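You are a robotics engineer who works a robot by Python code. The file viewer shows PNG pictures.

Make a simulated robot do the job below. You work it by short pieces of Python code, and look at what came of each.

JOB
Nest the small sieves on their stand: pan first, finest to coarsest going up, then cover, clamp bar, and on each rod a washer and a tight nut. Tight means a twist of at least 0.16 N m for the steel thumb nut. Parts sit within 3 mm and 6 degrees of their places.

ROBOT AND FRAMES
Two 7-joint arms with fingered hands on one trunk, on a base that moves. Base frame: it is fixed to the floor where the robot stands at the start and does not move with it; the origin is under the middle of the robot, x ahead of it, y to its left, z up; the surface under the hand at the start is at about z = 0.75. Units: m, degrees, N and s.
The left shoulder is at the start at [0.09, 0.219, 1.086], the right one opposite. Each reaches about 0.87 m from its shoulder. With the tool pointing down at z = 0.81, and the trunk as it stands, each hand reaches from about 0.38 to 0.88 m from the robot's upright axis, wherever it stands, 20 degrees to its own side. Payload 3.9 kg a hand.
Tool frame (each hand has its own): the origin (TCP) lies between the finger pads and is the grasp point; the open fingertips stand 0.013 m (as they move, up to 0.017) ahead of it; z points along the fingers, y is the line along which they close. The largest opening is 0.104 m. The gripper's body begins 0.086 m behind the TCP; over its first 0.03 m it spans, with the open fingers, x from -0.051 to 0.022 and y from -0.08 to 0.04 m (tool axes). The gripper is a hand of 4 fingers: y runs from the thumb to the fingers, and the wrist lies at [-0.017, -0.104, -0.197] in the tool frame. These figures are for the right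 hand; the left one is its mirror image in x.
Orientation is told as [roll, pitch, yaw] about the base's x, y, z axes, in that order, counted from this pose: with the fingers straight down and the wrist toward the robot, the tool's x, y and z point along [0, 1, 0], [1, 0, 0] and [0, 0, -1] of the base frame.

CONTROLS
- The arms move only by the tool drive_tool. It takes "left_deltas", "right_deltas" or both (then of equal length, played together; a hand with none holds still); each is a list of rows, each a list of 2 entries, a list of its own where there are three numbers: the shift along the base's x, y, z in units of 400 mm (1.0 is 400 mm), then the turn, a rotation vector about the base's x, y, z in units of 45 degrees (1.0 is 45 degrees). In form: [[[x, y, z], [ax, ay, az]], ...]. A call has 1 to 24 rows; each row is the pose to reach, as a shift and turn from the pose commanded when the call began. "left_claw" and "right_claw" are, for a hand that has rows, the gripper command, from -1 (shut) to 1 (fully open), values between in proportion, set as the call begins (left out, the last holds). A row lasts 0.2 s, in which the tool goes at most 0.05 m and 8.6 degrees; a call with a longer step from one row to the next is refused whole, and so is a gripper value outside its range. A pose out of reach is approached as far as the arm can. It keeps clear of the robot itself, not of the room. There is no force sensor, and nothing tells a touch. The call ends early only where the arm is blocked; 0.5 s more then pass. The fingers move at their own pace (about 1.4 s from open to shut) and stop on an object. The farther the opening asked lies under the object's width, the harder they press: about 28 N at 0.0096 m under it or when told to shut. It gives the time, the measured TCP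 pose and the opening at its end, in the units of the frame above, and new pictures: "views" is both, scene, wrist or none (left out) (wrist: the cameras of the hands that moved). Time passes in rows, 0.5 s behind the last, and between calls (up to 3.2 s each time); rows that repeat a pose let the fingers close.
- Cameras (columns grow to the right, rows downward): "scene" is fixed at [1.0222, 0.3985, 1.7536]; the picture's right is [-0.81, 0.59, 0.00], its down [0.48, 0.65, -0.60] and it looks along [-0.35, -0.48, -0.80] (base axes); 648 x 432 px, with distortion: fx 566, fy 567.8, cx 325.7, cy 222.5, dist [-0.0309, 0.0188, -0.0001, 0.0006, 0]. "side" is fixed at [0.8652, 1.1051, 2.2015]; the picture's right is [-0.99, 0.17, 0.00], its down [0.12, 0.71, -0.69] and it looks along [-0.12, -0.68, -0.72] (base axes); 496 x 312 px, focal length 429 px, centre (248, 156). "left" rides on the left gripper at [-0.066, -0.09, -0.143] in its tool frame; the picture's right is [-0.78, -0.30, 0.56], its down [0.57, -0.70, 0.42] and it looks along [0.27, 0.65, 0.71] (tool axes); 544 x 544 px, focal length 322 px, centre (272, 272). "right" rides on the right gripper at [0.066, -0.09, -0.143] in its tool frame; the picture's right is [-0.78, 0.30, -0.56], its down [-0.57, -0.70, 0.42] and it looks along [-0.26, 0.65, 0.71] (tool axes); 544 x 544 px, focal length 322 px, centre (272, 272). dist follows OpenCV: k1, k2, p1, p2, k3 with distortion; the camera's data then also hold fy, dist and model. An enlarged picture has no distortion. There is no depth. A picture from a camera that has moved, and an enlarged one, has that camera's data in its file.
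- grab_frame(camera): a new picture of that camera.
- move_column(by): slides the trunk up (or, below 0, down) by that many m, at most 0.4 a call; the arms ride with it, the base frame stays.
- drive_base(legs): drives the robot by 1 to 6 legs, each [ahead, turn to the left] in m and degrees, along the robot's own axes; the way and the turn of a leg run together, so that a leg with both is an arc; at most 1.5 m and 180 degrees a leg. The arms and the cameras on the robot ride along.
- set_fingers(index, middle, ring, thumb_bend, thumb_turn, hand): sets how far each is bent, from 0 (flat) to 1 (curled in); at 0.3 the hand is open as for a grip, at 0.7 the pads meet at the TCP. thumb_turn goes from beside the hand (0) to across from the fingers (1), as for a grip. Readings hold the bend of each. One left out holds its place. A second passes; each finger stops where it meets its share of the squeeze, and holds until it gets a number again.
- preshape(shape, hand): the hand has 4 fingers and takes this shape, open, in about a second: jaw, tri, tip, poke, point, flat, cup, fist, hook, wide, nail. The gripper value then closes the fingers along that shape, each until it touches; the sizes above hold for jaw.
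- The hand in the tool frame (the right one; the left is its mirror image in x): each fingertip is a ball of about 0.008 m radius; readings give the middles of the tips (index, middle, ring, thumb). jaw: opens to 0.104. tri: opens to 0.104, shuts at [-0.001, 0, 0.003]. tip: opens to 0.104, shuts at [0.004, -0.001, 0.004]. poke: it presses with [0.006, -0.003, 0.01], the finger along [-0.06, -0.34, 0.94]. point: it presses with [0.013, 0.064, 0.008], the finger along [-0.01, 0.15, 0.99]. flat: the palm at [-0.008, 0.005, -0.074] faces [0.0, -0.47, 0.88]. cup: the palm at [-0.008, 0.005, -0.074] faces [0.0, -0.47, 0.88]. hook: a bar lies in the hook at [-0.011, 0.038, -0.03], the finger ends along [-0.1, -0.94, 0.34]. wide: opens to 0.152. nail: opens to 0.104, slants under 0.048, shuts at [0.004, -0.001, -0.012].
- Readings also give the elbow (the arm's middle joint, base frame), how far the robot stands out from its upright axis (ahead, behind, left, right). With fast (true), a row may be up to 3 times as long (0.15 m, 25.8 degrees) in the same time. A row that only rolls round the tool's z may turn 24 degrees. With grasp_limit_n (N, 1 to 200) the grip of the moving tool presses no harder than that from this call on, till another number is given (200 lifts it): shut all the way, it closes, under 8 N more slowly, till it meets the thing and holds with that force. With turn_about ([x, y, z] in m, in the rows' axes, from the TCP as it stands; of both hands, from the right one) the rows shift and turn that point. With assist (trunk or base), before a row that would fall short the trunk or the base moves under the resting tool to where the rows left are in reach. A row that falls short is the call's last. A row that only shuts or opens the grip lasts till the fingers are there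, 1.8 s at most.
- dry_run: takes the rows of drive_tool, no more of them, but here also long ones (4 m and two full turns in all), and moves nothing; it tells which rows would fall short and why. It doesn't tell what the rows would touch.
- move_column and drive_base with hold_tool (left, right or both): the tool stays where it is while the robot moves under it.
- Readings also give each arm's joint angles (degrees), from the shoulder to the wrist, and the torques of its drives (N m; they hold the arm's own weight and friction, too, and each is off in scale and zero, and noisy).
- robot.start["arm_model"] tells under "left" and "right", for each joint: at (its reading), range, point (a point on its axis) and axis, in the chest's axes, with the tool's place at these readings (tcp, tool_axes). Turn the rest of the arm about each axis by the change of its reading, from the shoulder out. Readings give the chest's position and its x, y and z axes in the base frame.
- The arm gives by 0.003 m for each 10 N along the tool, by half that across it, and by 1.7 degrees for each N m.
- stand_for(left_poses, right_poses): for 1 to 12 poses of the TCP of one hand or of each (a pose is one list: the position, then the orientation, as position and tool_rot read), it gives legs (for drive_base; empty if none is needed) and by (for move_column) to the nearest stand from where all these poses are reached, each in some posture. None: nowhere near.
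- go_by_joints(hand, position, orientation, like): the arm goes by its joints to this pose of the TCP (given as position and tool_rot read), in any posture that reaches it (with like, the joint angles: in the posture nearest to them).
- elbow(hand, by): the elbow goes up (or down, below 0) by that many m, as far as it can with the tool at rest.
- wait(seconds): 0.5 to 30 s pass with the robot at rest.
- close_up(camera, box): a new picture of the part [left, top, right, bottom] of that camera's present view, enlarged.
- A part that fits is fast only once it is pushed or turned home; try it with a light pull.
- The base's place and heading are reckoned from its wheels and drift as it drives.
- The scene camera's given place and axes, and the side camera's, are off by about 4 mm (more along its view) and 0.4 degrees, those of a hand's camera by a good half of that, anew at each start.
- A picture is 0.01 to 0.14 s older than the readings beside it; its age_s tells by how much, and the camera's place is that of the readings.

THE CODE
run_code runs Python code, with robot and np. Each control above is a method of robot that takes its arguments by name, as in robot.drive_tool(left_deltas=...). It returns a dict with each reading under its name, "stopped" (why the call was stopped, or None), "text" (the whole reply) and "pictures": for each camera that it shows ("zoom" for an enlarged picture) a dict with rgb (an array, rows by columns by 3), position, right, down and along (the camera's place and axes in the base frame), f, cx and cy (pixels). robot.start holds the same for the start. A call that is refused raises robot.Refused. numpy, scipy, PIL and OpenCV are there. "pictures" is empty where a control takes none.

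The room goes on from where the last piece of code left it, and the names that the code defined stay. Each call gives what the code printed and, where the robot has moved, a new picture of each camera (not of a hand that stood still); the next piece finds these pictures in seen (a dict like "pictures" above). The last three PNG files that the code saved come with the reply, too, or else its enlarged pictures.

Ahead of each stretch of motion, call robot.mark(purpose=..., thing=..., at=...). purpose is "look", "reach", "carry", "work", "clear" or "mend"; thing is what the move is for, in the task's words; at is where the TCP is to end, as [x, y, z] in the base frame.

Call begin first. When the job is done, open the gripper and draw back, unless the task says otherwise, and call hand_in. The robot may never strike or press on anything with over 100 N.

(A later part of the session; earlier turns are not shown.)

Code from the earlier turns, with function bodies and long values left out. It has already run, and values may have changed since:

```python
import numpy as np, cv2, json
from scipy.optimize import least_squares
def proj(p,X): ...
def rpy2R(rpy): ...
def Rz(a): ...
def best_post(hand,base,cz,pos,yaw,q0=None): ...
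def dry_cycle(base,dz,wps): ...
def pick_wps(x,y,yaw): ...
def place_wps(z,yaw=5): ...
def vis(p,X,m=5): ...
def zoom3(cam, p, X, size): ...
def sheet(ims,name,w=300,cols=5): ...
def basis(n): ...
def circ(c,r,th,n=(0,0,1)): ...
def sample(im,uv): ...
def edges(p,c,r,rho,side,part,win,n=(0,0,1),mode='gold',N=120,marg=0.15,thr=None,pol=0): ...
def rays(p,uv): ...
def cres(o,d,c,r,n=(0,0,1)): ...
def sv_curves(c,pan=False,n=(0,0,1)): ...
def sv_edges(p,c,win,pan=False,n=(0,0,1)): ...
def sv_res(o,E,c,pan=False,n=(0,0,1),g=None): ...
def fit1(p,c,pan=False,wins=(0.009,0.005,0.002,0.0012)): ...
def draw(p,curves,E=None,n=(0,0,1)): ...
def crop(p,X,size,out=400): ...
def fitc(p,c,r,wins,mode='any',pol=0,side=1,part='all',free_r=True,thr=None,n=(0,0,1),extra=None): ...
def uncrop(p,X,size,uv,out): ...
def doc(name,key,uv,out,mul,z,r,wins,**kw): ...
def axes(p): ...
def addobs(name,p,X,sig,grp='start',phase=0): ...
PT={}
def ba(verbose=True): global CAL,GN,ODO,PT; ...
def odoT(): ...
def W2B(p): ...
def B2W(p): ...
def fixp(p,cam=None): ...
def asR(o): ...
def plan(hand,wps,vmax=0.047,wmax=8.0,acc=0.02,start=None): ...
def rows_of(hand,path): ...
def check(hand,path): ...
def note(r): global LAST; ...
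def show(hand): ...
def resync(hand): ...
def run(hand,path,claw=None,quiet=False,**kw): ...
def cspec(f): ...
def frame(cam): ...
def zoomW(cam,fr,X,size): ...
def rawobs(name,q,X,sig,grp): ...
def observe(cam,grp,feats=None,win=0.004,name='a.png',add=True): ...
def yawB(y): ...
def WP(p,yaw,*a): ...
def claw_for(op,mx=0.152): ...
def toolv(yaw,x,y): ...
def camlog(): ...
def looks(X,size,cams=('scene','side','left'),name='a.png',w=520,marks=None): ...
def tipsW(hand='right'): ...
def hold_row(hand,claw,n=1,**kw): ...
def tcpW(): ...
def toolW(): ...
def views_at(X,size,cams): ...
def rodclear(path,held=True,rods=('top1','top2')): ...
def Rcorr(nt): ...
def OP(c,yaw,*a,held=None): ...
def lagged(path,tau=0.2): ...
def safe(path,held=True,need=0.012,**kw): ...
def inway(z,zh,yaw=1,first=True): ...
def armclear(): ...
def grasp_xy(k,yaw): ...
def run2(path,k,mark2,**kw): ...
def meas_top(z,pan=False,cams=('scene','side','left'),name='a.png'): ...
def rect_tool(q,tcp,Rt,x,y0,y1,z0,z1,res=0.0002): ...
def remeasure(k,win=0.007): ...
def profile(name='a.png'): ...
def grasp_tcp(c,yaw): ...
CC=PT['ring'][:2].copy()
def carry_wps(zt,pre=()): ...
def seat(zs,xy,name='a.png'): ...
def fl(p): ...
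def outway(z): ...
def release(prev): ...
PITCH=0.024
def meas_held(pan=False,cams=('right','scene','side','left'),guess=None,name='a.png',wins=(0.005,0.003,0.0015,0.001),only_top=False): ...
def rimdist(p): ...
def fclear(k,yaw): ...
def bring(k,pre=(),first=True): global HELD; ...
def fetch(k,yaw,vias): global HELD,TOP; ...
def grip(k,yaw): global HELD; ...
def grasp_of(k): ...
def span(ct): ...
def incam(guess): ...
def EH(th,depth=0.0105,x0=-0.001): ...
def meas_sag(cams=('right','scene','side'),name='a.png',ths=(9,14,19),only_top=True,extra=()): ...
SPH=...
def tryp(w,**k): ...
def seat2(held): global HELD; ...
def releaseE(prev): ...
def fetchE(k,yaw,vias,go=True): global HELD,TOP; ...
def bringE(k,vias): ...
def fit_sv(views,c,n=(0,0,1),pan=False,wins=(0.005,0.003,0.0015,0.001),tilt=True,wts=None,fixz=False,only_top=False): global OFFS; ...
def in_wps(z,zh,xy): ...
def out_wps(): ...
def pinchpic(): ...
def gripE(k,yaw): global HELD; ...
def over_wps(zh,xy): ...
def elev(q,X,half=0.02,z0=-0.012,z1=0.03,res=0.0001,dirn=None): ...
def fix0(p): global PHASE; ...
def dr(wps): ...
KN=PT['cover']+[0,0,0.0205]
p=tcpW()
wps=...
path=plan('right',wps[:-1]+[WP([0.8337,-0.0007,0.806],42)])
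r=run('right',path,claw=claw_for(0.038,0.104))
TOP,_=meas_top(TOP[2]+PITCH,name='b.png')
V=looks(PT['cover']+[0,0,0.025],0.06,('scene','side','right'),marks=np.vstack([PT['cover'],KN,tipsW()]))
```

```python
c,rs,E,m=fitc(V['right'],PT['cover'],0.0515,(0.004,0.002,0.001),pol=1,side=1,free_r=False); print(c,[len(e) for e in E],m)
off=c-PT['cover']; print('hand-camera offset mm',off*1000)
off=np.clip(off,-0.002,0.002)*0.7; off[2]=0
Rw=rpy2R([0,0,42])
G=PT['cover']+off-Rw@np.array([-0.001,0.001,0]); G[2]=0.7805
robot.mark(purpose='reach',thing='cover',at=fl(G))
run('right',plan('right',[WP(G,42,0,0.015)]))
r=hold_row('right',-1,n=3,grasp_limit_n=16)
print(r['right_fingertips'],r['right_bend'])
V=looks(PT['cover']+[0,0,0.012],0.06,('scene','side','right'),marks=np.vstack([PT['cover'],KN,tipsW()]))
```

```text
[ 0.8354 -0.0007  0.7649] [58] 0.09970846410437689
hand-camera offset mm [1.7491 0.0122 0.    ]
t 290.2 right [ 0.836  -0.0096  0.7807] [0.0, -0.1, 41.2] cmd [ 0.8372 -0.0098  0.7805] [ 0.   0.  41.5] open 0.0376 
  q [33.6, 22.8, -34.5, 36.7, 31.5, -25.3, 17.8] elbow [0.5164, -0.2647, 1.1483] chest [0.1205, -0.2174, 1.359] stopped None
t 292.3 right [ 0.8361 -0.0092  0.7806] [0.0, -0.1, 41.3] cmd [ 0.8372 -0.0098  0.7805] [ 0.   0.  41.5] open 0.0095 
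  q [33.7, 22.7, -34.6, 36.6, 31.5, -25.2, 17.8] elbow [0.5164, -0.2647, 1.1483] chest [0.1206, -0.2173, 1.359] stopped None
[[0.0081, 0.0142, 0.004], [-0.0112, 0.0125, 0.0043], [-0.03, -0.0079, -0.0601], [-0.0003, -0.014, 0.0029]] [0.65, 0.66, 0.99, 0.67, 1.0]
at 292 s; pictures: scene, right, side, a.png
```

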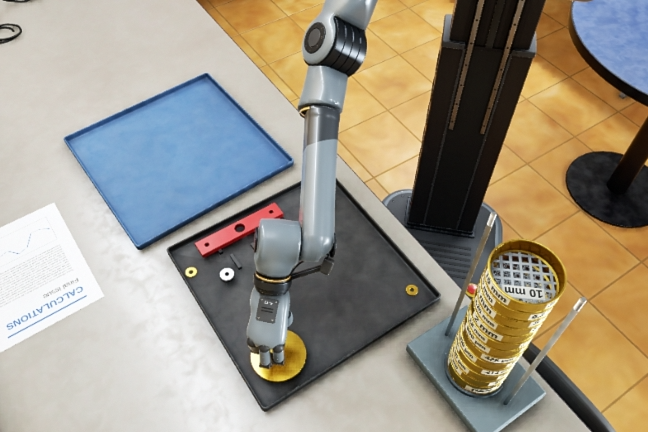

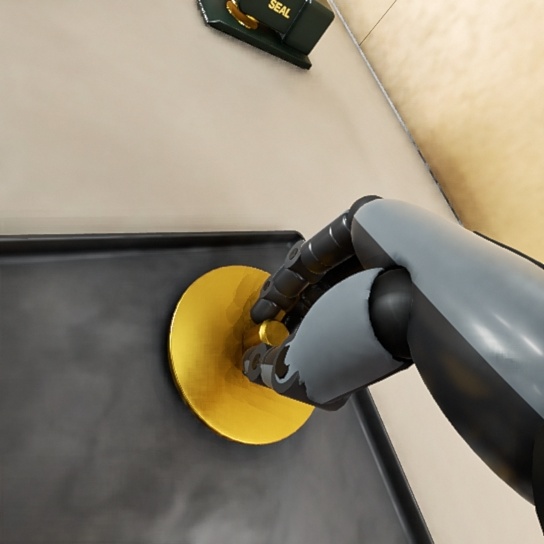

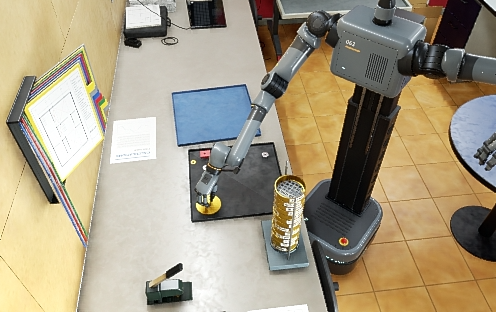

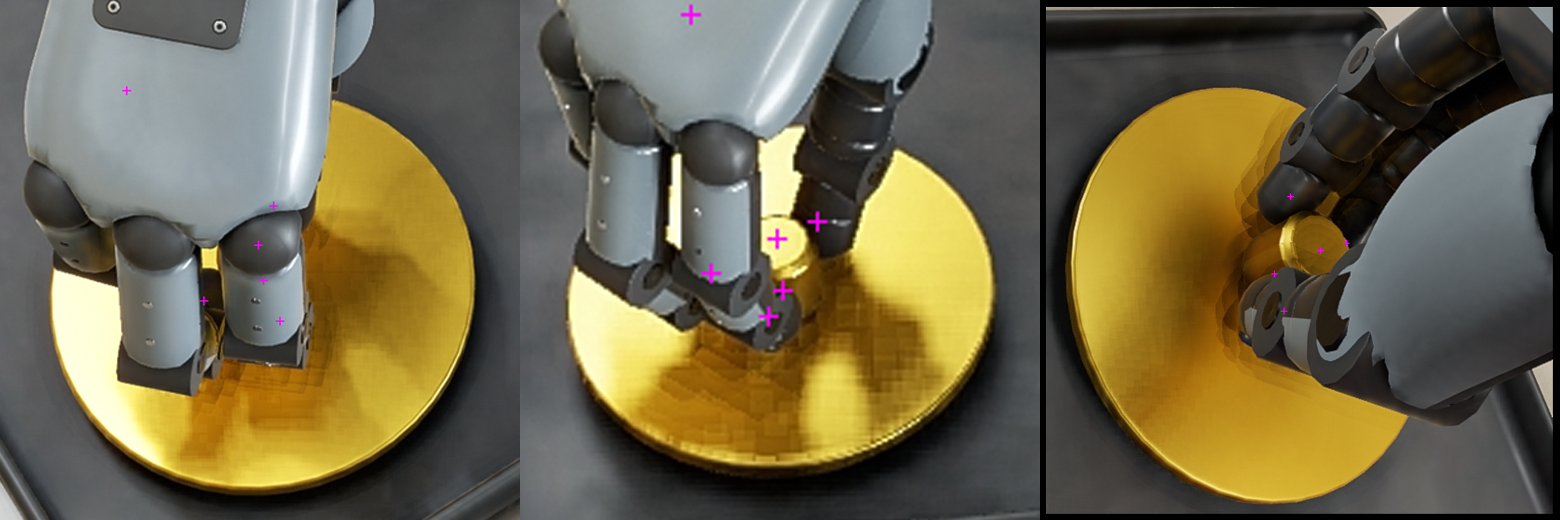

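```python
HELD=(toolW().T@(PT['cover']+off-tcpW()),np.array([0,0,-1.]))
robot.mark(purpose='carry',thing='cover',at=fl([0.5676,0.2386,1.13]))
p=tcpW()
path=plan('right',[WP(p+[0,0,0.012],42,0.003,0.007),WP(p+[-0.004,0.004,0.07],42,0.02,0.03),OP([0.71,0.215,1.135],32,0.07),OP([CC[0]+0.03,CC[1]-0.001,1.137],27,0.02,0.03),OP([CC[0],CC[1],1.130],25,0,0.015)])
safe(path,held=True)
r=run('right',path[:5]); 
assert 0.006<r['right_opening']<0.012
r=run('right',path[5:]); print(r['right_fingertips'])
V=looks(np.r_[CC,1.125],0.07,('scene','side','right','left'))
```

```text
18 rows; clear (0.0217, 'top2', 17, 15) (0.0214, 'top1', 19, 15) every row is in reach
t 293.9 right [0.8141 0.0211 0.8911] [-0.2, -0.2, 40.2] cmd [0.8171 0.023  0.8911] [ 0.   0.  40.1] open 0.0107 
  q [26.4, 30.9, -30.6, 69.9, 21.8, -47.7, 30.8] elbow [0.5213, -0.3209, 1.1449] chest [0.1212, -0.2168, 1.3584] stopped None
t 297.1 right [0.5726 0.2323 1.1454] [0.0, -0.1, 24.5] cmd [0.5722 0.2325 1.1456] [ 0.   0.  24.5] open 0.0106 
  q [56.9, 11.9, -48.3, 85.2, 15.2, -100.5, 74.6] elbow [0.5143, -0.1519, 1.2216] chest [0.1213, -0.215, 1.3582] stopped None
[[0.0089, 0.0135, 0.0028], [-0.0112, 0.0125, 0.0043], [-0.0295, -0.0054, -0.0642], [-0.0002, -0.0134, 0.0034]]
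at 297 s; pictures: scene, right, side, a.png
```

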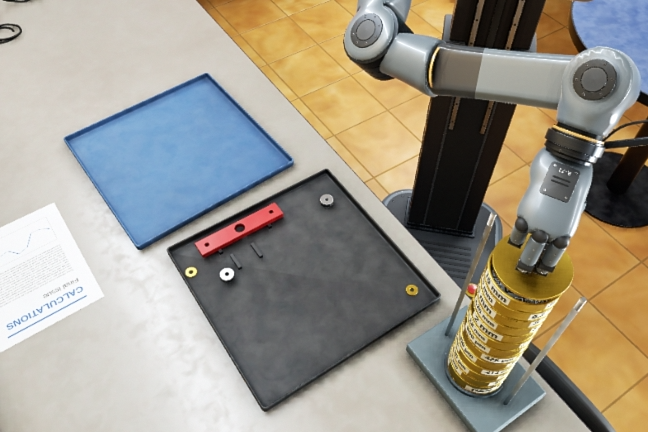

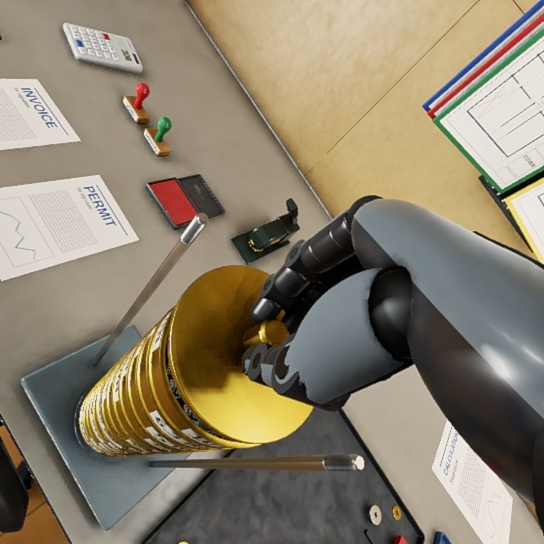

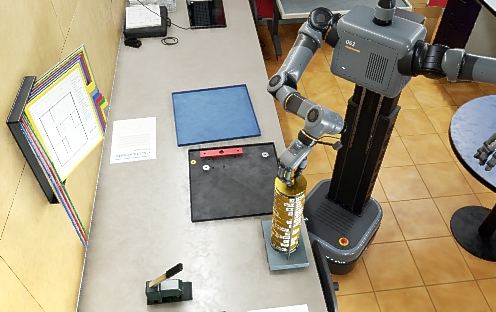

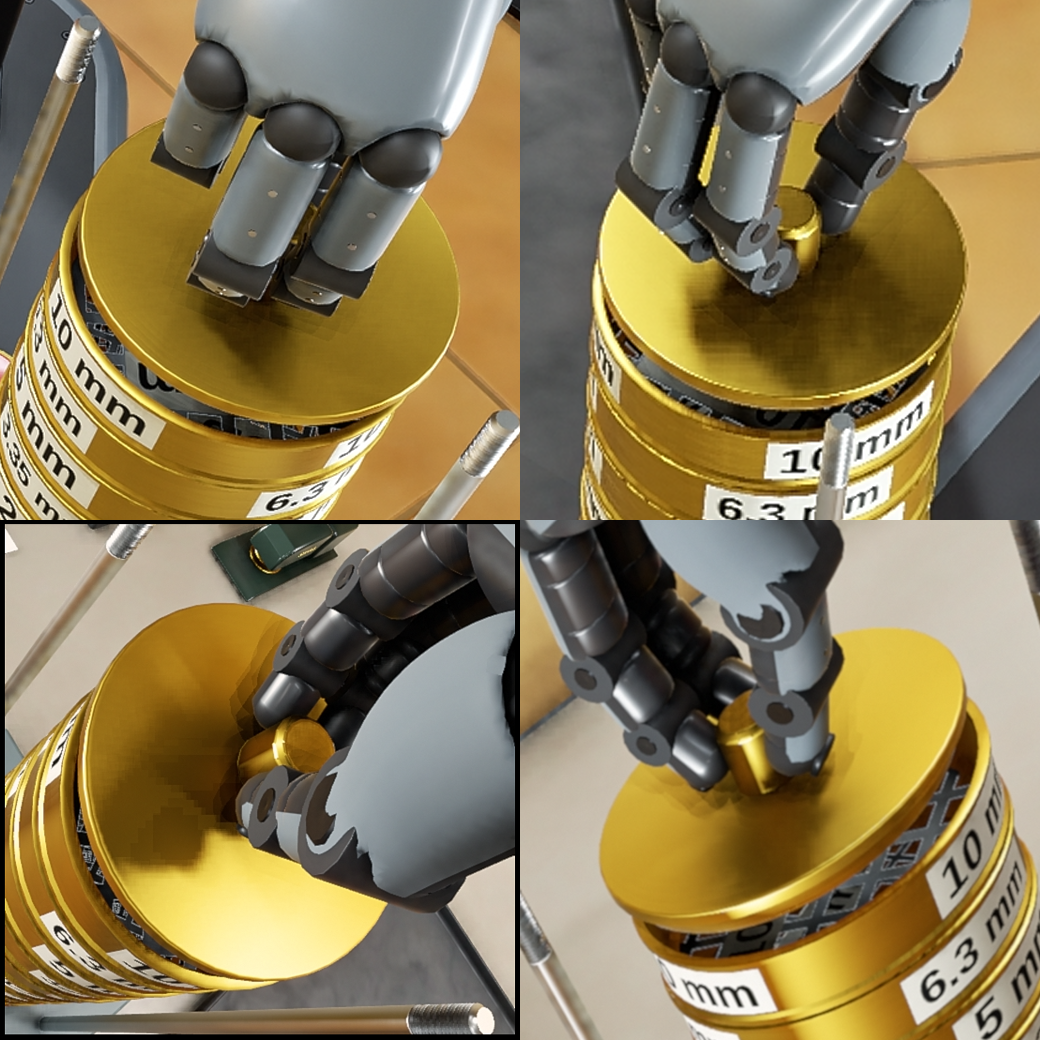

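```python
def fit3(V,c,n,specs,wins=(0.003,0.0015,0.001),tiltw=100,zw=1,wts=None,masks=None,N=120,offw=250):
    """coaxial circles seen by several cameras. specs: list (or dict per camera) of (r,dz,part,side,mode,pol)"""
    c=np.array(c,float); n=np.array(n,float)/n[2]; wts=wts or {'scene':1,'side':0.8,'left':0.5,'right':1.0}
    ks=list(V); hs=[k for k in ks if k in('left','right')] if len(ks)>1 else []; off={k:np.zeros(3) for k in ks}; z0=c[2]; n0=n.copy()
    sp=lambda k: specs[k] if isinstance(specs,dict) else specs
    for w in wins:
        nu=n/np.linalg.norm(n); EE={}
        for k in ks:
            EE[k]=[]
            for (r,dz,part,side,mode,pol) in sp(k):
                e=edges(V[k],c+off[k]+nu*dz,r,0,side,part,w,nu,mode=mode,pol=pol,N=N)
                if masks and k in masks and len(e): e=e[masks[k](e)]
                EE[k].append((r,dz,e,rays(V[k],e) if len(e) else None))
        def res(x,k):
            nn=np.array([x[3]*20,x[4]*20,1]); nn/=np.linalg.norm(nn); of=x[5+3*hs.index(k):8+3*hs.index(k)] if k in hs else 0
            L=[cres(V[k]['position'],d,x[:3]+of+nn*dz,r,nn) for r,dz,e,d in EE[k] if d is not None]
            return np.concatenate(L) if L else np.zeros(0)
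        def f(x):
            r=np.concatenate([res(x,k)*1000*wts[k] for k in ks]); r=np.sign(r)*0.15*np.sqrt(np.log1p((r/0.15)**2))
            return np.concatenate([r,(x[3:5]-n0[:2]/20)*tiltw,[(x[2]-z0)*zw],x[5:]*offw])
        s=least_squares(f,np.concatenate([c,n[:2]/20]+[off[k] for k in hs]),x_scale=0.001,xtol=1e-10,ftol=1e-9)
        c=s.x[:3].copy(); n=np.array([s.x[3]*20,s.x[4]*20,1])
        for i,k in enumerate(hs): off[k]=s.x[5+3*i:8+3*i].copy()
    nu=n/np.linalg.norm(n)
    info={k:(len(res(s.x,k)),round(float(np.median(np.abs(res(s.x,k))))*1000,2) if len(res(s.x,k)) else None)+((np.round(off[k]*1000,1).tolist(),) if k in hs else ()) for k in ks}
    return c,nu,EE,info,off
def show3(V,c,n,EE,off,size,name='a.png',w=520):
    ims=[]
    for k in V:
        im=V[k]['rgb'].copy()
        for r,dz,e,d in EE[k]:
            U=proj(V[k],circ(c+off[k]+n*dz,r,np.linspace(0,2*np.pi,60),n)[0])
            for u in U: cv2.circle(im,(int(u[0]*16),int(u[1]*16)),10,(0,255,255),-1,cv2.LINE_AA,4)
            for u in e: cv2.circle(im,(int(u[0]*16),int(u[1]*16)),8,(255,0,255),-1,cv2.LINE_AA,4)
        ims.append(crop(dict(V[k],rgb=im),c,size,w))
    sheet(ims,name,w,min(3,len(ims)) if len(ims)!=4 else 2)
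c0=tcpW()+toolW()@HELD[0]; print(c0)
CSP=[(0.0517,-0.0003,'far',1,'any',0),(0.0517,-0.003,'near',1,'any',0)]
c,n,EE,info,of=fit3(V,c0,(0,0,1),CSP); print(c,np.degrees(n[:2]),info)
show3(V,c,n,EE,of,0.062,w=700)
```

```text
[0.5676 0.2386 1.13  ]
[0.5679 0.2392 1.1316] [-0.0174 -0.4537] {'scene': (85, 0.21), 'side': (95, 0.22), 'right': (76, 0.05, [-0.1, 1.1, -1.5]), 'left': (85, 0.14, [-1.0, 0.7, -2.4])}
at 297 s; pictures: a.png
```

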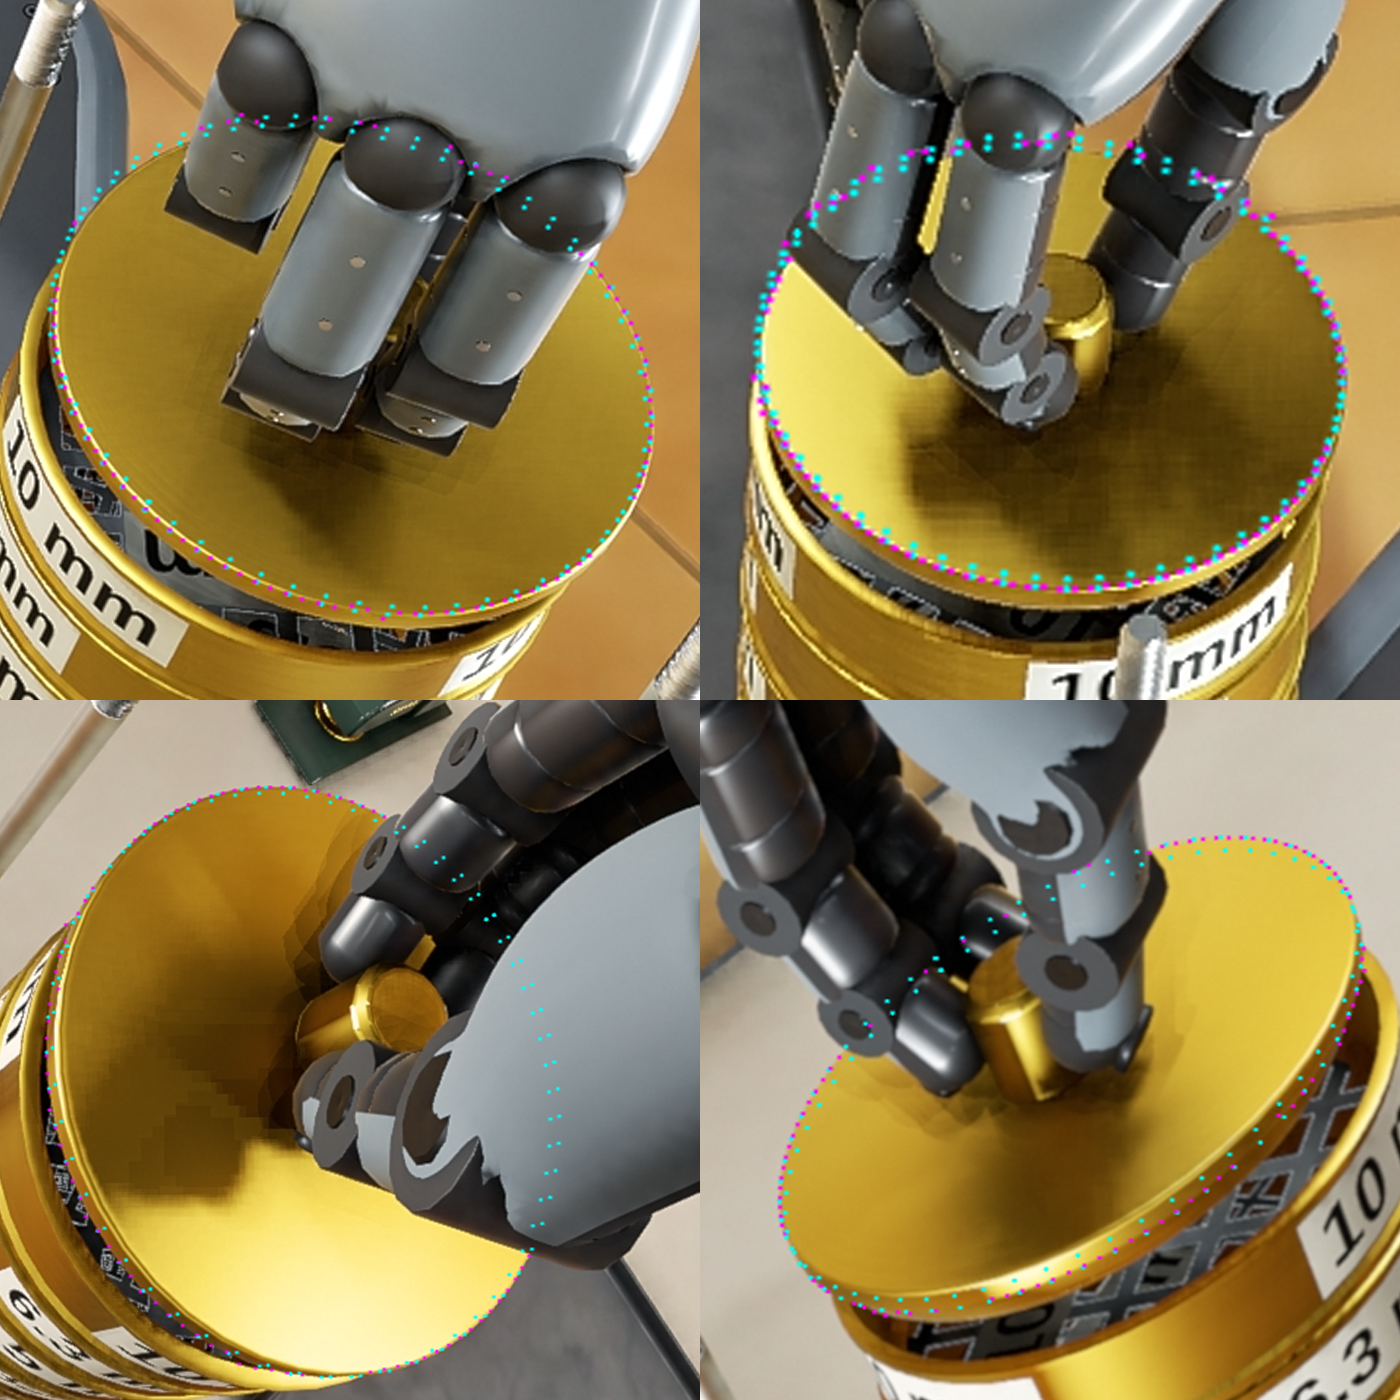

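```python
CSP={'scene':[(0.0517,-0.0003,'far',1,'gold',0),(0.0513,-0.0001,'near',1,'any',0)],'side':[(0.0517,-0.0003,'far',1,'any',0),(0.0513,-0.0001,'near',1,'any',0)],
     'left':[(0.0517,-0.0003,'far',1,'gold',0),(0.0517,-0.003,'near',1,'any',0)],'right':[(0.0517,-0.0003,'far',1,'gold',0),(0.0517,-0.003,'near',1,'any',0)]}
c,n,EE,info,of=fit3(V,c0+[0,0,-0.0005],(0,0,1),CSP,wins=(0.0015,0.001,0.0007)); print(c,np.degrees(n[:2]),info)
show3(V,c,n,EE,of,0.062,w=700)
```

```text
[0.5677 0.2397 1.1287] [ 0.5247 -0.5926] {'scene': (58, 0.09), 'side': (95, 0.13), 'right': (75, 0.06, [-0.1, 0.6, 1.6]), 'left': (79, 0.12, [-1.0, 0.1, 0.6])}
at 297 s; pictures: a.png
```

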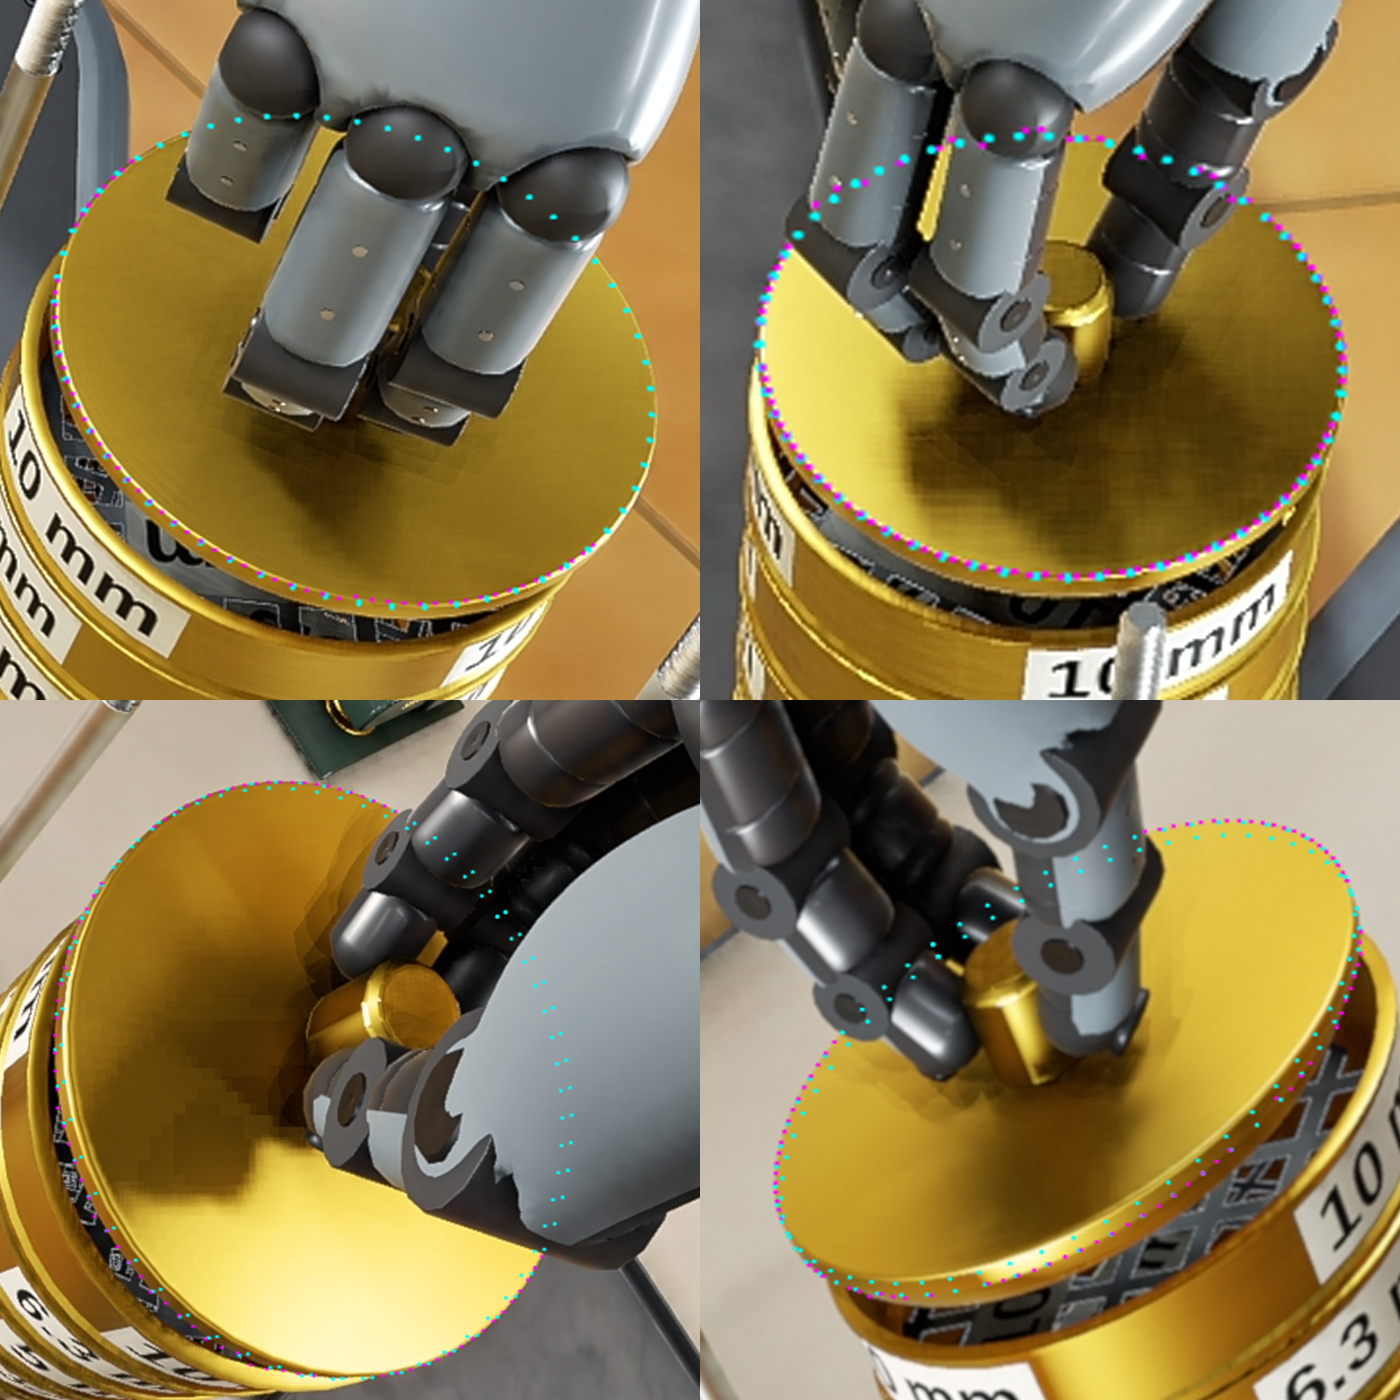

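```python
print(PT['top1'],PT['top2'],(PT['top1']+PT['top2'])/2)
nn=np.array([0.004,-0.008,1.]); nn/=np.linalg.norm(nn)
HELD=(toolW().T@(np.array([0.5677,0.2396,1.129])-tcpW()),toolW().T@nn); print(HELD)
xy=np.array([0.5677,0.2385])
path=plan('right',[OP([xy[0],xy[1],1.123],25,0.002,0.006),OP([xy[0],xy[1],1.1128],25,0,0.004)])
r=run('right',path); print(r['right_fingertips'])
V=views_at(np.r_[CC,1.112],0.07,('scene','side','right','left'))
c,n,EE,info,of=fit3(V,np.r_[xy,1.1135],(0,0,1),CSP,wins=(0.0015,0.001,0.0007)); print(c,np.degrees(n[:2]),info)
sheet([crop(V[k],c,0.062,700) for k in V],'a.png',700,2)
```

```text
[0.5633 0.1608 1.1503] [0.5719 0.3165 1.1503] [0.5676 0.2387 1.1503]
(array([-0.0002,  0.0015,  0.0166]), array([-0.0089,  0.0002, -1.    ]))
t 298.2 right [0.5705 0.2325 1.1302] [-0.7, 0.1, 24.5] cmd [0.5721 0.2315 1.1294] [-0.5 -0.  24.5] open 0.0106 
  q [55.9, 11.6, -49.3, 84.3, 14.6, -99.4, 74.8] elbow [0.5155, -0.155, 1.2106] chest [0.1213, -0.215, 1.3582] stopped None
[[0.0089, 0.0135, 0.0028], [-0.0112, 0.0125, 0.0043], [-0.0295, -0.0054, -0.0642], [-0.0002, -0.0134, 0.0034]]
[0.5678 0.2386 1.1133] [0.2157 0.2535] {'scene': (60, 0.06), 'side': (92, 0.09), 'right': (72, 0.11, [0.6, -0.5, 0.4]), 'left': (77, 0.13, [-1.0, 0.1, 0.3])}
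at 298 s; pictures: scene, right, side, a.png
```

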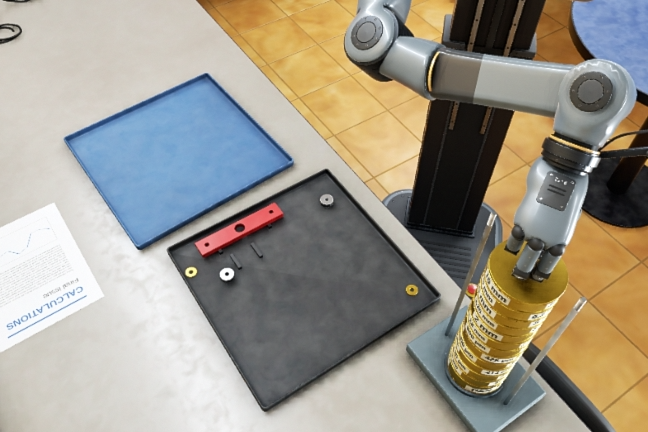

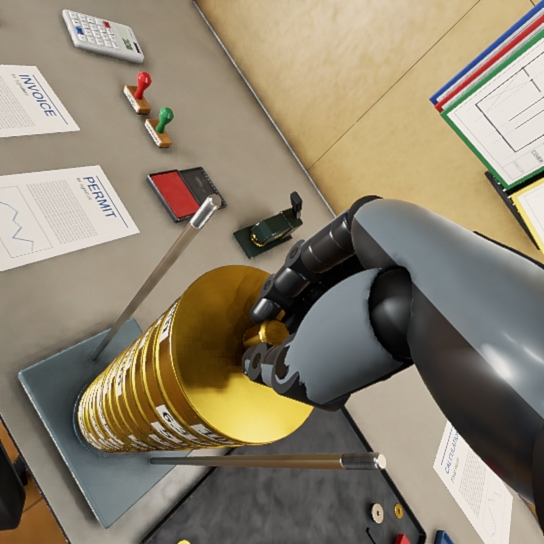

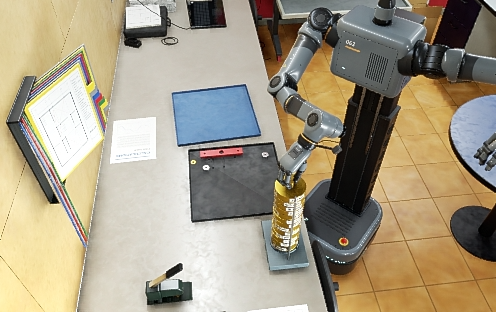

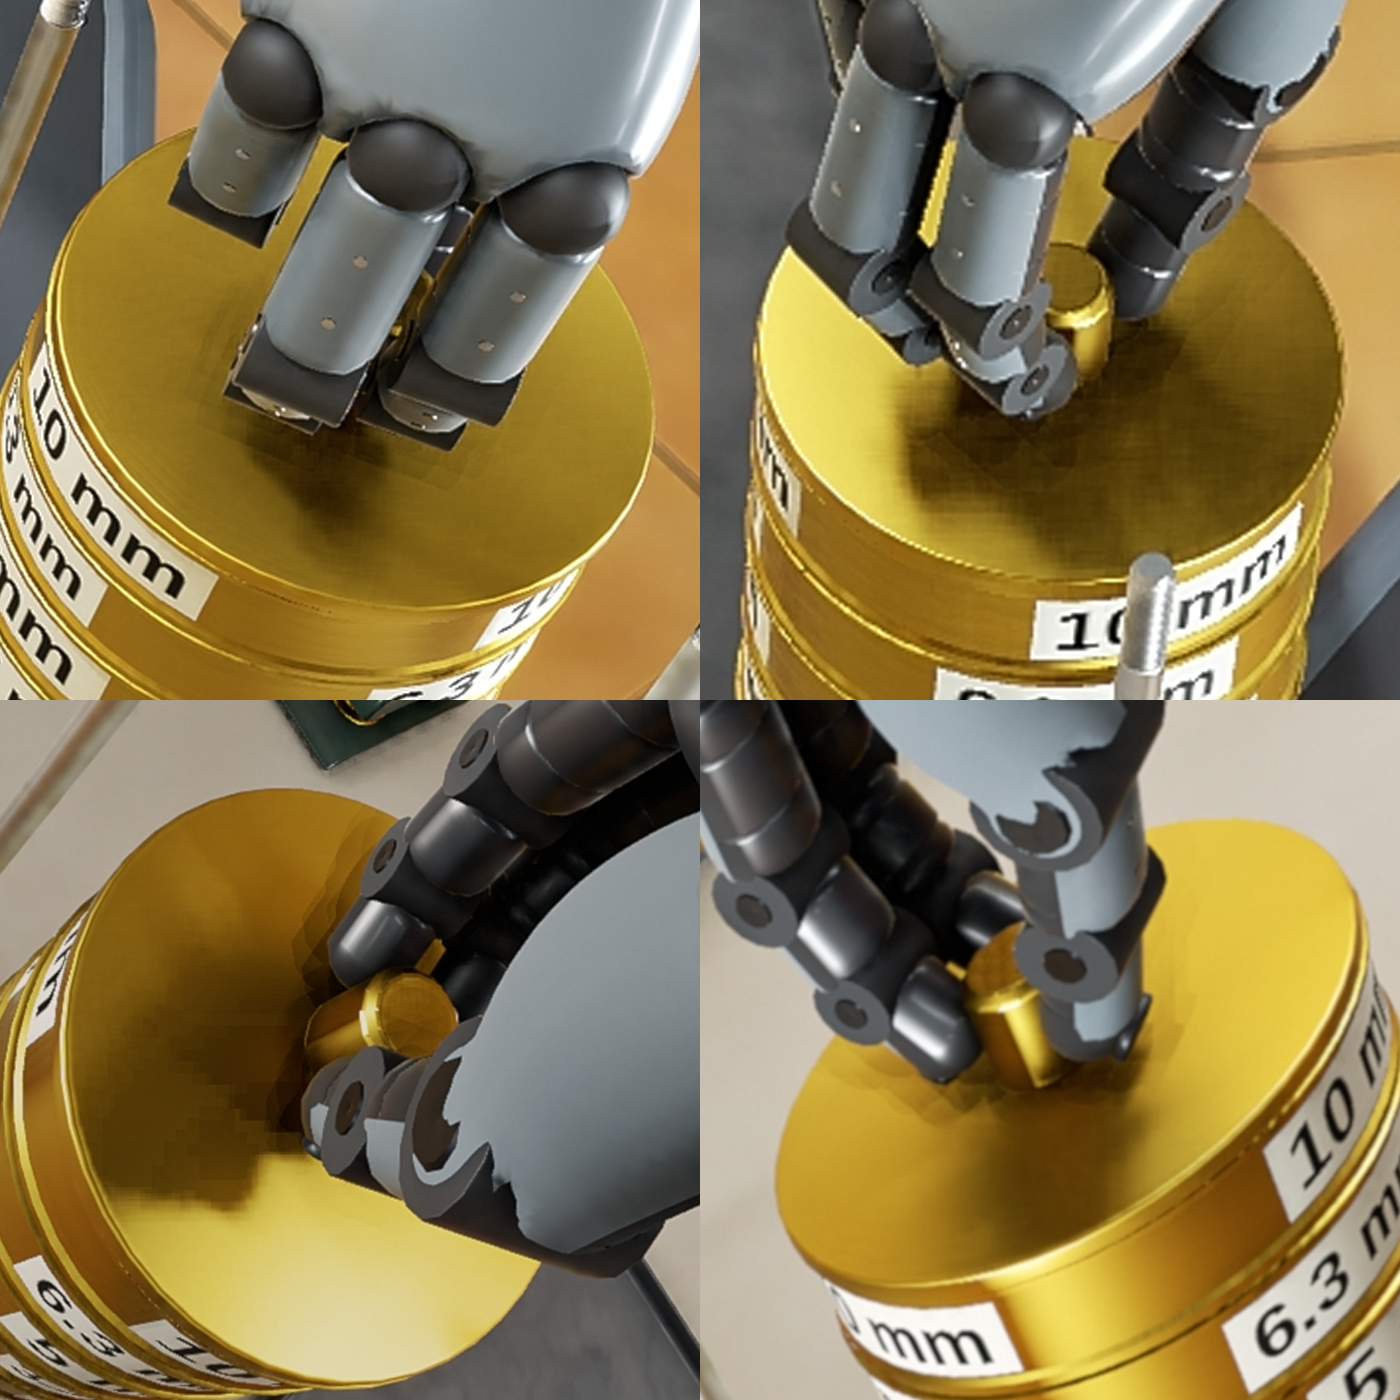

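```python
def drp(poses):
    t=robot.dry_run(right_deltas=rows_of('right',poses))['text']; return t
def pose(p,yaw,pitch=0,roll=0): return (W2B(p),odoT()[0].T@rpy2R([roll,pitch,yaw]))
B0=PT['bh0']
print(drp([pose([0.5676,0.2386,1.18],25),pose([0.68,0.15,1.18],40),pose([0.73,-0.15,1.0],75),pose([B0[0],B0[1],0.85],87.3),pose([B0[0],B0[1],0.773],87.3),pose([B0[0],B0[1],0.85],87.3),pose([0.73,-0.1,1.1],45),pose([0.66,0.15,1.2],10),pose([0.5676,0.2386,1.19],-3.2),pose([0.5676,0.2386,1.126],-3.2)]))
for rod in ('top1','top2'):
  for dz in (0,-0.06,-0.12):
    T=PT[rod]; z=1.15+dz; out=[]
    for ys in (np.arange(20,-100,-10),np.arange(30,240,10)):
        t=drp([pose([T[0],T[1],z],25)]+[pose([T[0],T[1],z],y) for y in ys]).split('\n')[0]
        out.append(t[:170])
    print(rod,dz,out)
```

```text
every row is in reach
right fingertips at the last pose, as now bent (base frame): [[0.587, 0.238, 1.124], [0.585, 0.22, 1.123], [0.566, 0.202, 1.191], [0.56, 0.232, 1.124]]
top1 0 ['every row is in reach', "right hand would fall short: row 20, 21, 22 (row 20: the arm would meet the robot's body; short by 0.0 m and 59.0 degrees; another posture of the arm reaches the last pos"]
top1 -0.06 ['every row is in reach', "right hand would fall short: row 20, 21, 22 (row 20: the arm would meet the robot's body; short by 0.0 m and 58.0 degrees; another posture of the arm reaches the last pos"]
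top1 -0.12 ['every row is in reach', "right hand would fall short: row 20, 21, 22 (row 20: the arm would meet the robot's body; short by 0.0 m and 56.0 degrees; the last pose is in reach with the trunk moved "]
top2 0 ["right hand would fall short: row 5, 6, 7, 8, 9, 10, 11, 12, 13 (row 5: the arm would meet the robot's body; short by 0.0 m and 3.0 degrees; no clear posture reaches the l", 'right hand would fall short: row 13, 14, 15, 16, 17, 18, 19, 20, 21, 22 (row 13: the arm is stretched; short by 0.002 m and 10.0 degrees; no clear posture reaches the las']
top2 -0.06 ['right hand would fall short: row 5, 6, 7, 8, 9, 10, 11, 12, 13 (row 5: the arm is stretched; short by 0.0 m and 6.0 degrees; no clear posture reaches the last pose from h', 'right hand would fall short: row 12, 13, 14, 15, 16, 17, 18, 19, 20, 21, 22 (row 12: the arm is stretched; short by 0.001 m and 4.0 degrees; no clear posture reaches the ']
top2 -0.12 ["right hand would fall short: row 4, 5, 6, 7, 8, 9, 10, 11, 12, 13 (row 4: the arm would meet the robot's body; short by 0.0 m and 3.0 degrees; no clear posture reaches th", 'right hand would fall short: row 12, 13, 14, 15, 16, 17, 18, 19, 20, 21, 22 (row 12: the arm is stretched; short by 0.001 m and 10.0 degrees; no clear posture reaches the']
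at 298 s; pictures: scene, side
```

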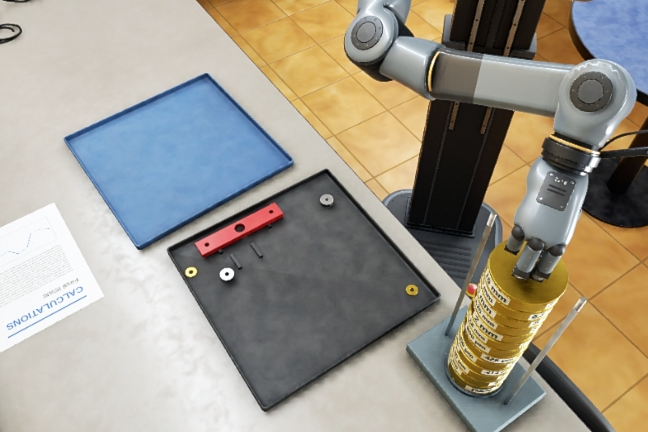

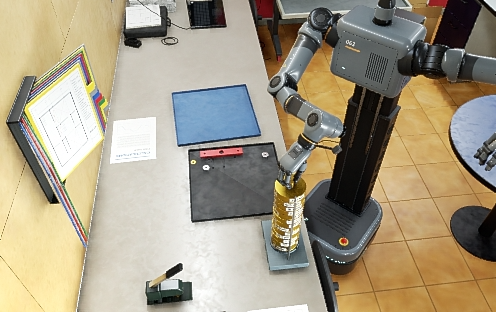

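```python
BY=np.degrees(np.arctan2(*(PT['bh2']-PT['bh1'])[[1,0]])); print('bar yaw',BY, np.linalg.norm(PT['bh2']-PT['bh1']))
p=tcpW()
wps=[WP(p+[0,0,0.045],25,0.015,0.025),WP([0.69,0.19,1.18],35,0.07),WP([0.74,-0.17,1.02],72,0.1),WP([B0[0],B0[1],0.87],BY+90,0.04),WP([B0[0],B0[1],0.80],BY+90,0,0.03)]
path=safe(plan('right',wps),held=False)
robot.mark(purpose='clear',thing='cover',at=fl(p+[0,0,0.045]))
r=hold_row('right',claw_for(0.05,0.104),n=1,quiet=True); print(r['right_opening']); assert r['right_opening']>0.035
robot.mark(purpose='reach',thing='clamp bar',at=fl([B0[0],B0[1],0.774]))
r=run('right',path); print(r['right_fingertips'])
Vc=views_at(np.r_[CC,1.112],0.07,('scene','side','left'))
c,n,EE,info,of=fit3(Vc,np.r_[xy,1.1135],(0,0,1),CSP,wins=(0.0015,0.001,0.0007)); print('cover',c,np.degrees(n[:2]),info)
COV=c.copy(); sheet([crop(Vc[k],c,0.09,520) for k in Vc],'b.png',520,3)
V=looks(B0+[0,0,0.01],0.11,('scene','side','right'),marks=np.vstack([PT['bh0'],PT['bh1'],PT['bh2'],tipsW()]))
```

```text
bar yaw -2.7212680385168326 0.15592070010855538
20 rows; clear (0.0409, 'top2', 0, 1) (0.0392, 'top1', 3, 13) every row is in reach
0.0498
t 304.9 right [ 0.7429 -0.2933  0.8006] [-0.3, -0.2, 86.7] cmd [ 0.7437 -0.2937  0.8   ] [ 0.   0.  86.7] open 0.0499 
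  q [-7.9, 49.2, -5.4, 77.6, 88.9, -52.6, -72.3] elbow [0.4605, -0.5031, 1.164] chest [0.1197, -0.2156, 1.3576] stopped None
[[0.0101, 0.0337, 0.0042], [-0.0113, 0.0331, 0.0035], [-0.0297, -0.0069, -0.0545], [0.0002, -0.0344, 0.0033]]
cover [0.5675 0.2386 1.1132] [0.0326 0.149 ] {'scene': (59, 0.09), 'side': (110, 0.07), 'left': (49, 0.29, [0.3, 0.4, 0.8])}
at 305 s; pictures: scene, right, side, b.png, a.png
```

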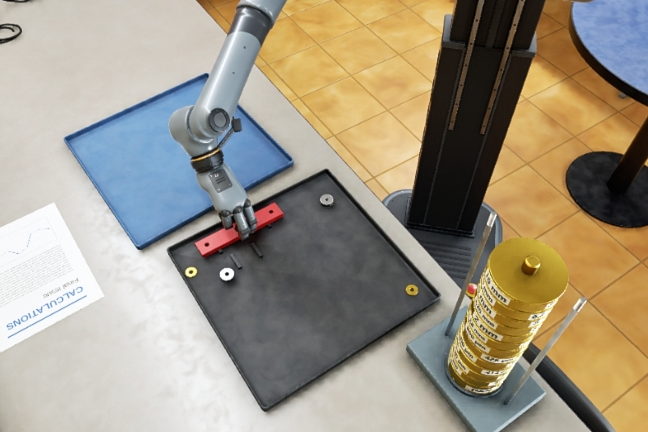

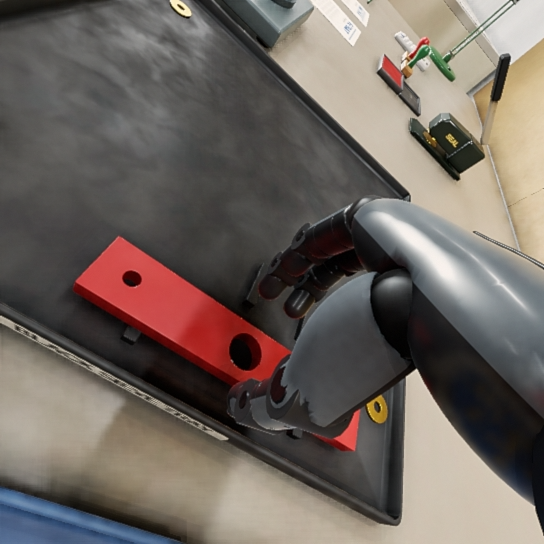

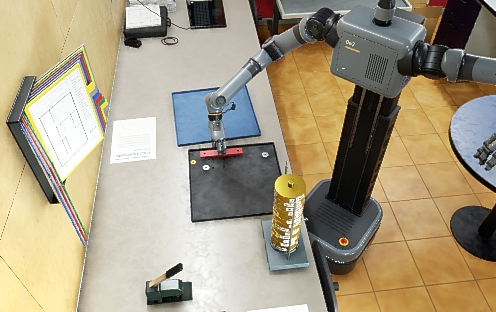

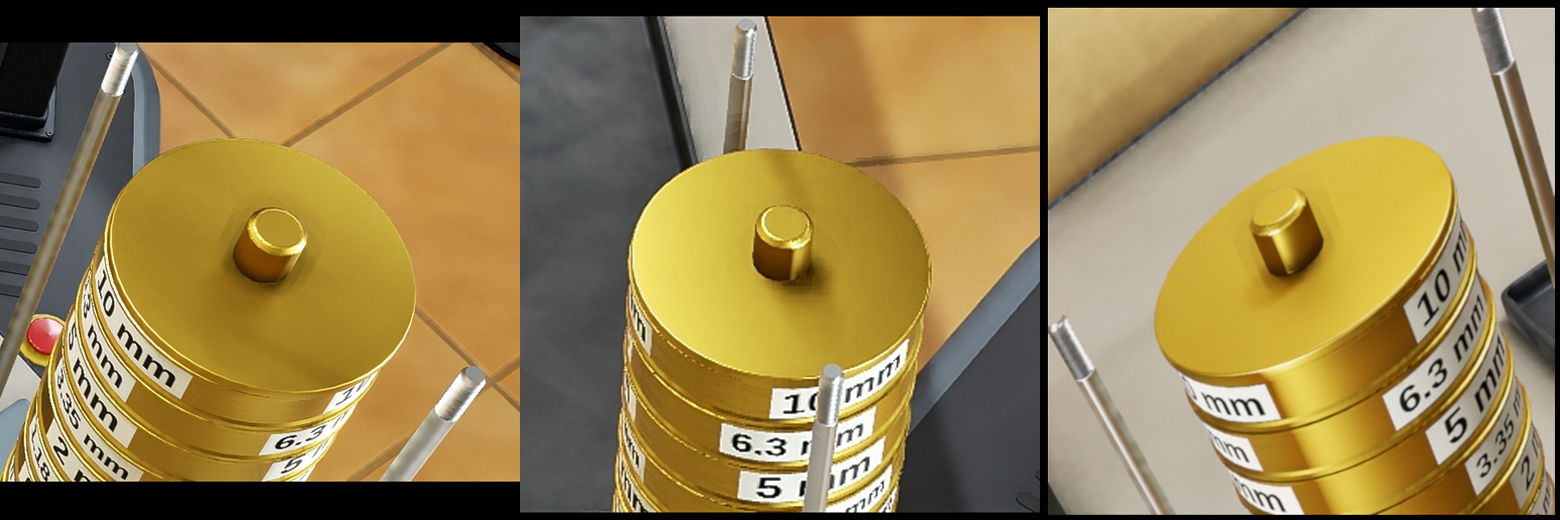

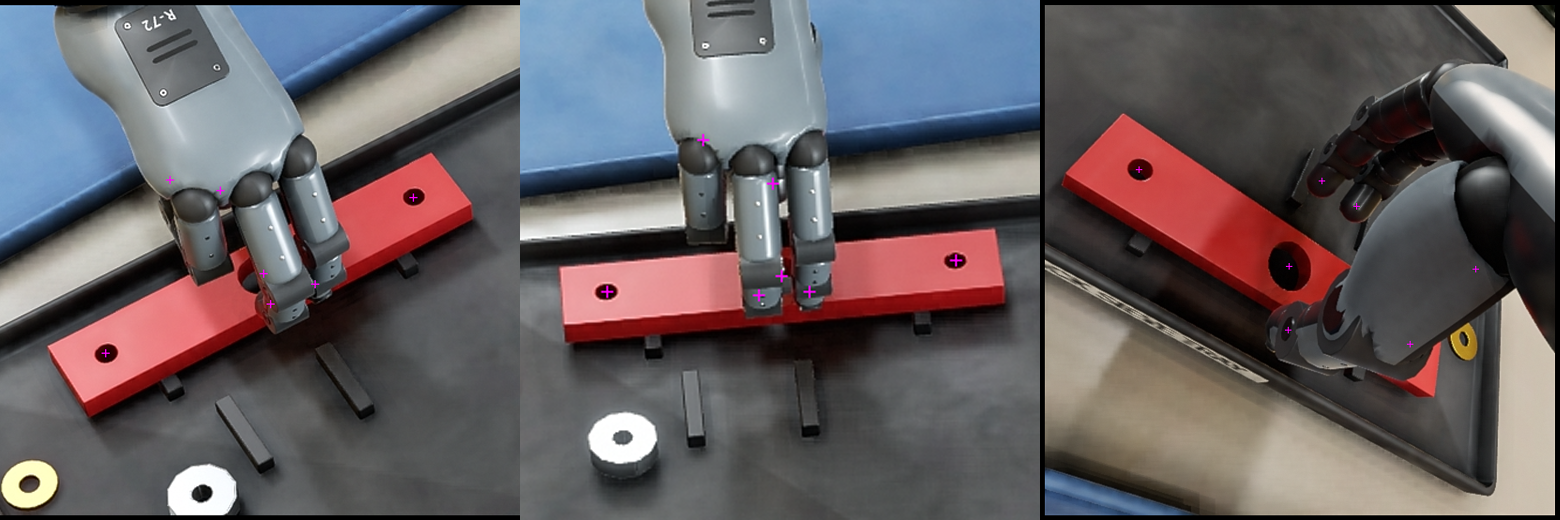

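```python
q=V['right']; offs=[]
for f,r_ in (('bh1',0.0049),('bh0',0.0115)):
    c,rs,E,m=fitc(q,PT[f],r_,(0.003,0.0015,0.001),pol=1,side=-1,free_r=False); print(f,np.round((c-PT[f])*1000,2),len(E[0]),m); offs.append(c-PT[f])
off=np.clip(np.mean(offs,0),-0.002,0.002)*0.7; off[2]=0
Rw=rpy2R([0,0,BY+90])
G=B0+off-Rw@np.array([-0.0005,-0.0004,0]); G[2]=0.7727
run('right',plan('right',[WP(G,BY+90,0,0.015)]))
r=hold_row('right',-1,n=3,grasp_limit_n=200)
print(r['right_fingertips'],r['right_bend'])
V=looks(B0+[0,0,0.0],0.11,('scene','side','right'),marks=np.vstack([PT['bh0'],PT['bh1'],PT['bh2'],tipsW()]))
for k in V:
    for f in ('bh1','bh2'):
        if k=='right' and f=='bh2': continue
        c,rs,E,m=fitc(V[k],PT[f],0.0049,(0.003,0.0015,0.001),pol=1,side=-1,free_r=False); print(k,f,np.round((c-PT[f])*1000,2),len(E[0]),m)
```

```text
bh1 [0.6  0.34 0.  ] 72 0.03213138833904616
bh0 [0.51 0.49 0.  ] 72 0.15286761351070155
t 305.9 right [ 0.7436 -0.293   0.7726] [-0.3, -0.2, 86.7] cmd [ 0.7436 -0.2929  0.7727] [ 0.   0.  86.7] open 0.0497 
  q [-4.7, 46.2, -6.8, 70.9, 89.0, -52.1, -76.8] elbow [0.4636, -0.4856, 1.1544] chest [0.1198, -0.2153, 1.3577] stopped None
t 307.6 right [ 0.7432 -0.2933  0.7721] [-0.3, -0.2, 86.7] cmd [ 0.7436 -0.2929  0.7727] [ 0.   0.  86.7] open 0.0275 
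  q [-4.7, 46.2, -6.7, 70.9, 89.0, -52.1, -76.9] elbow [0.4636, -0.4856, 1.1544] chest [0.1199, -0.2155, 1.3576] stopped None
[[0.0093, 0.0224, 0.0045], [-0.0115, 0.0233, 0.0045], [-0.0302, -0.007, -0.0582], [-0.0009, -0.0237, 0.003]] [0.59, 0.59, 0.99, 0.6, 1.0]
scene bh1 [0.25 0.41 0.  ] 72 0.04334966638910864
scene bh2 [0.28 1.2  0.  ] 72 0.033430776603754486
side bh1 [0.37 0.43 0.  ] 72 0.11551139917238828
side bh2 [0.41 1.18 0.  ] 72 0.04611948894217566
right bh1 [0.67 1.95 0.  ] 72 0.03304941767414207
at 308 s; pictures: scene, right, side, a.png
```

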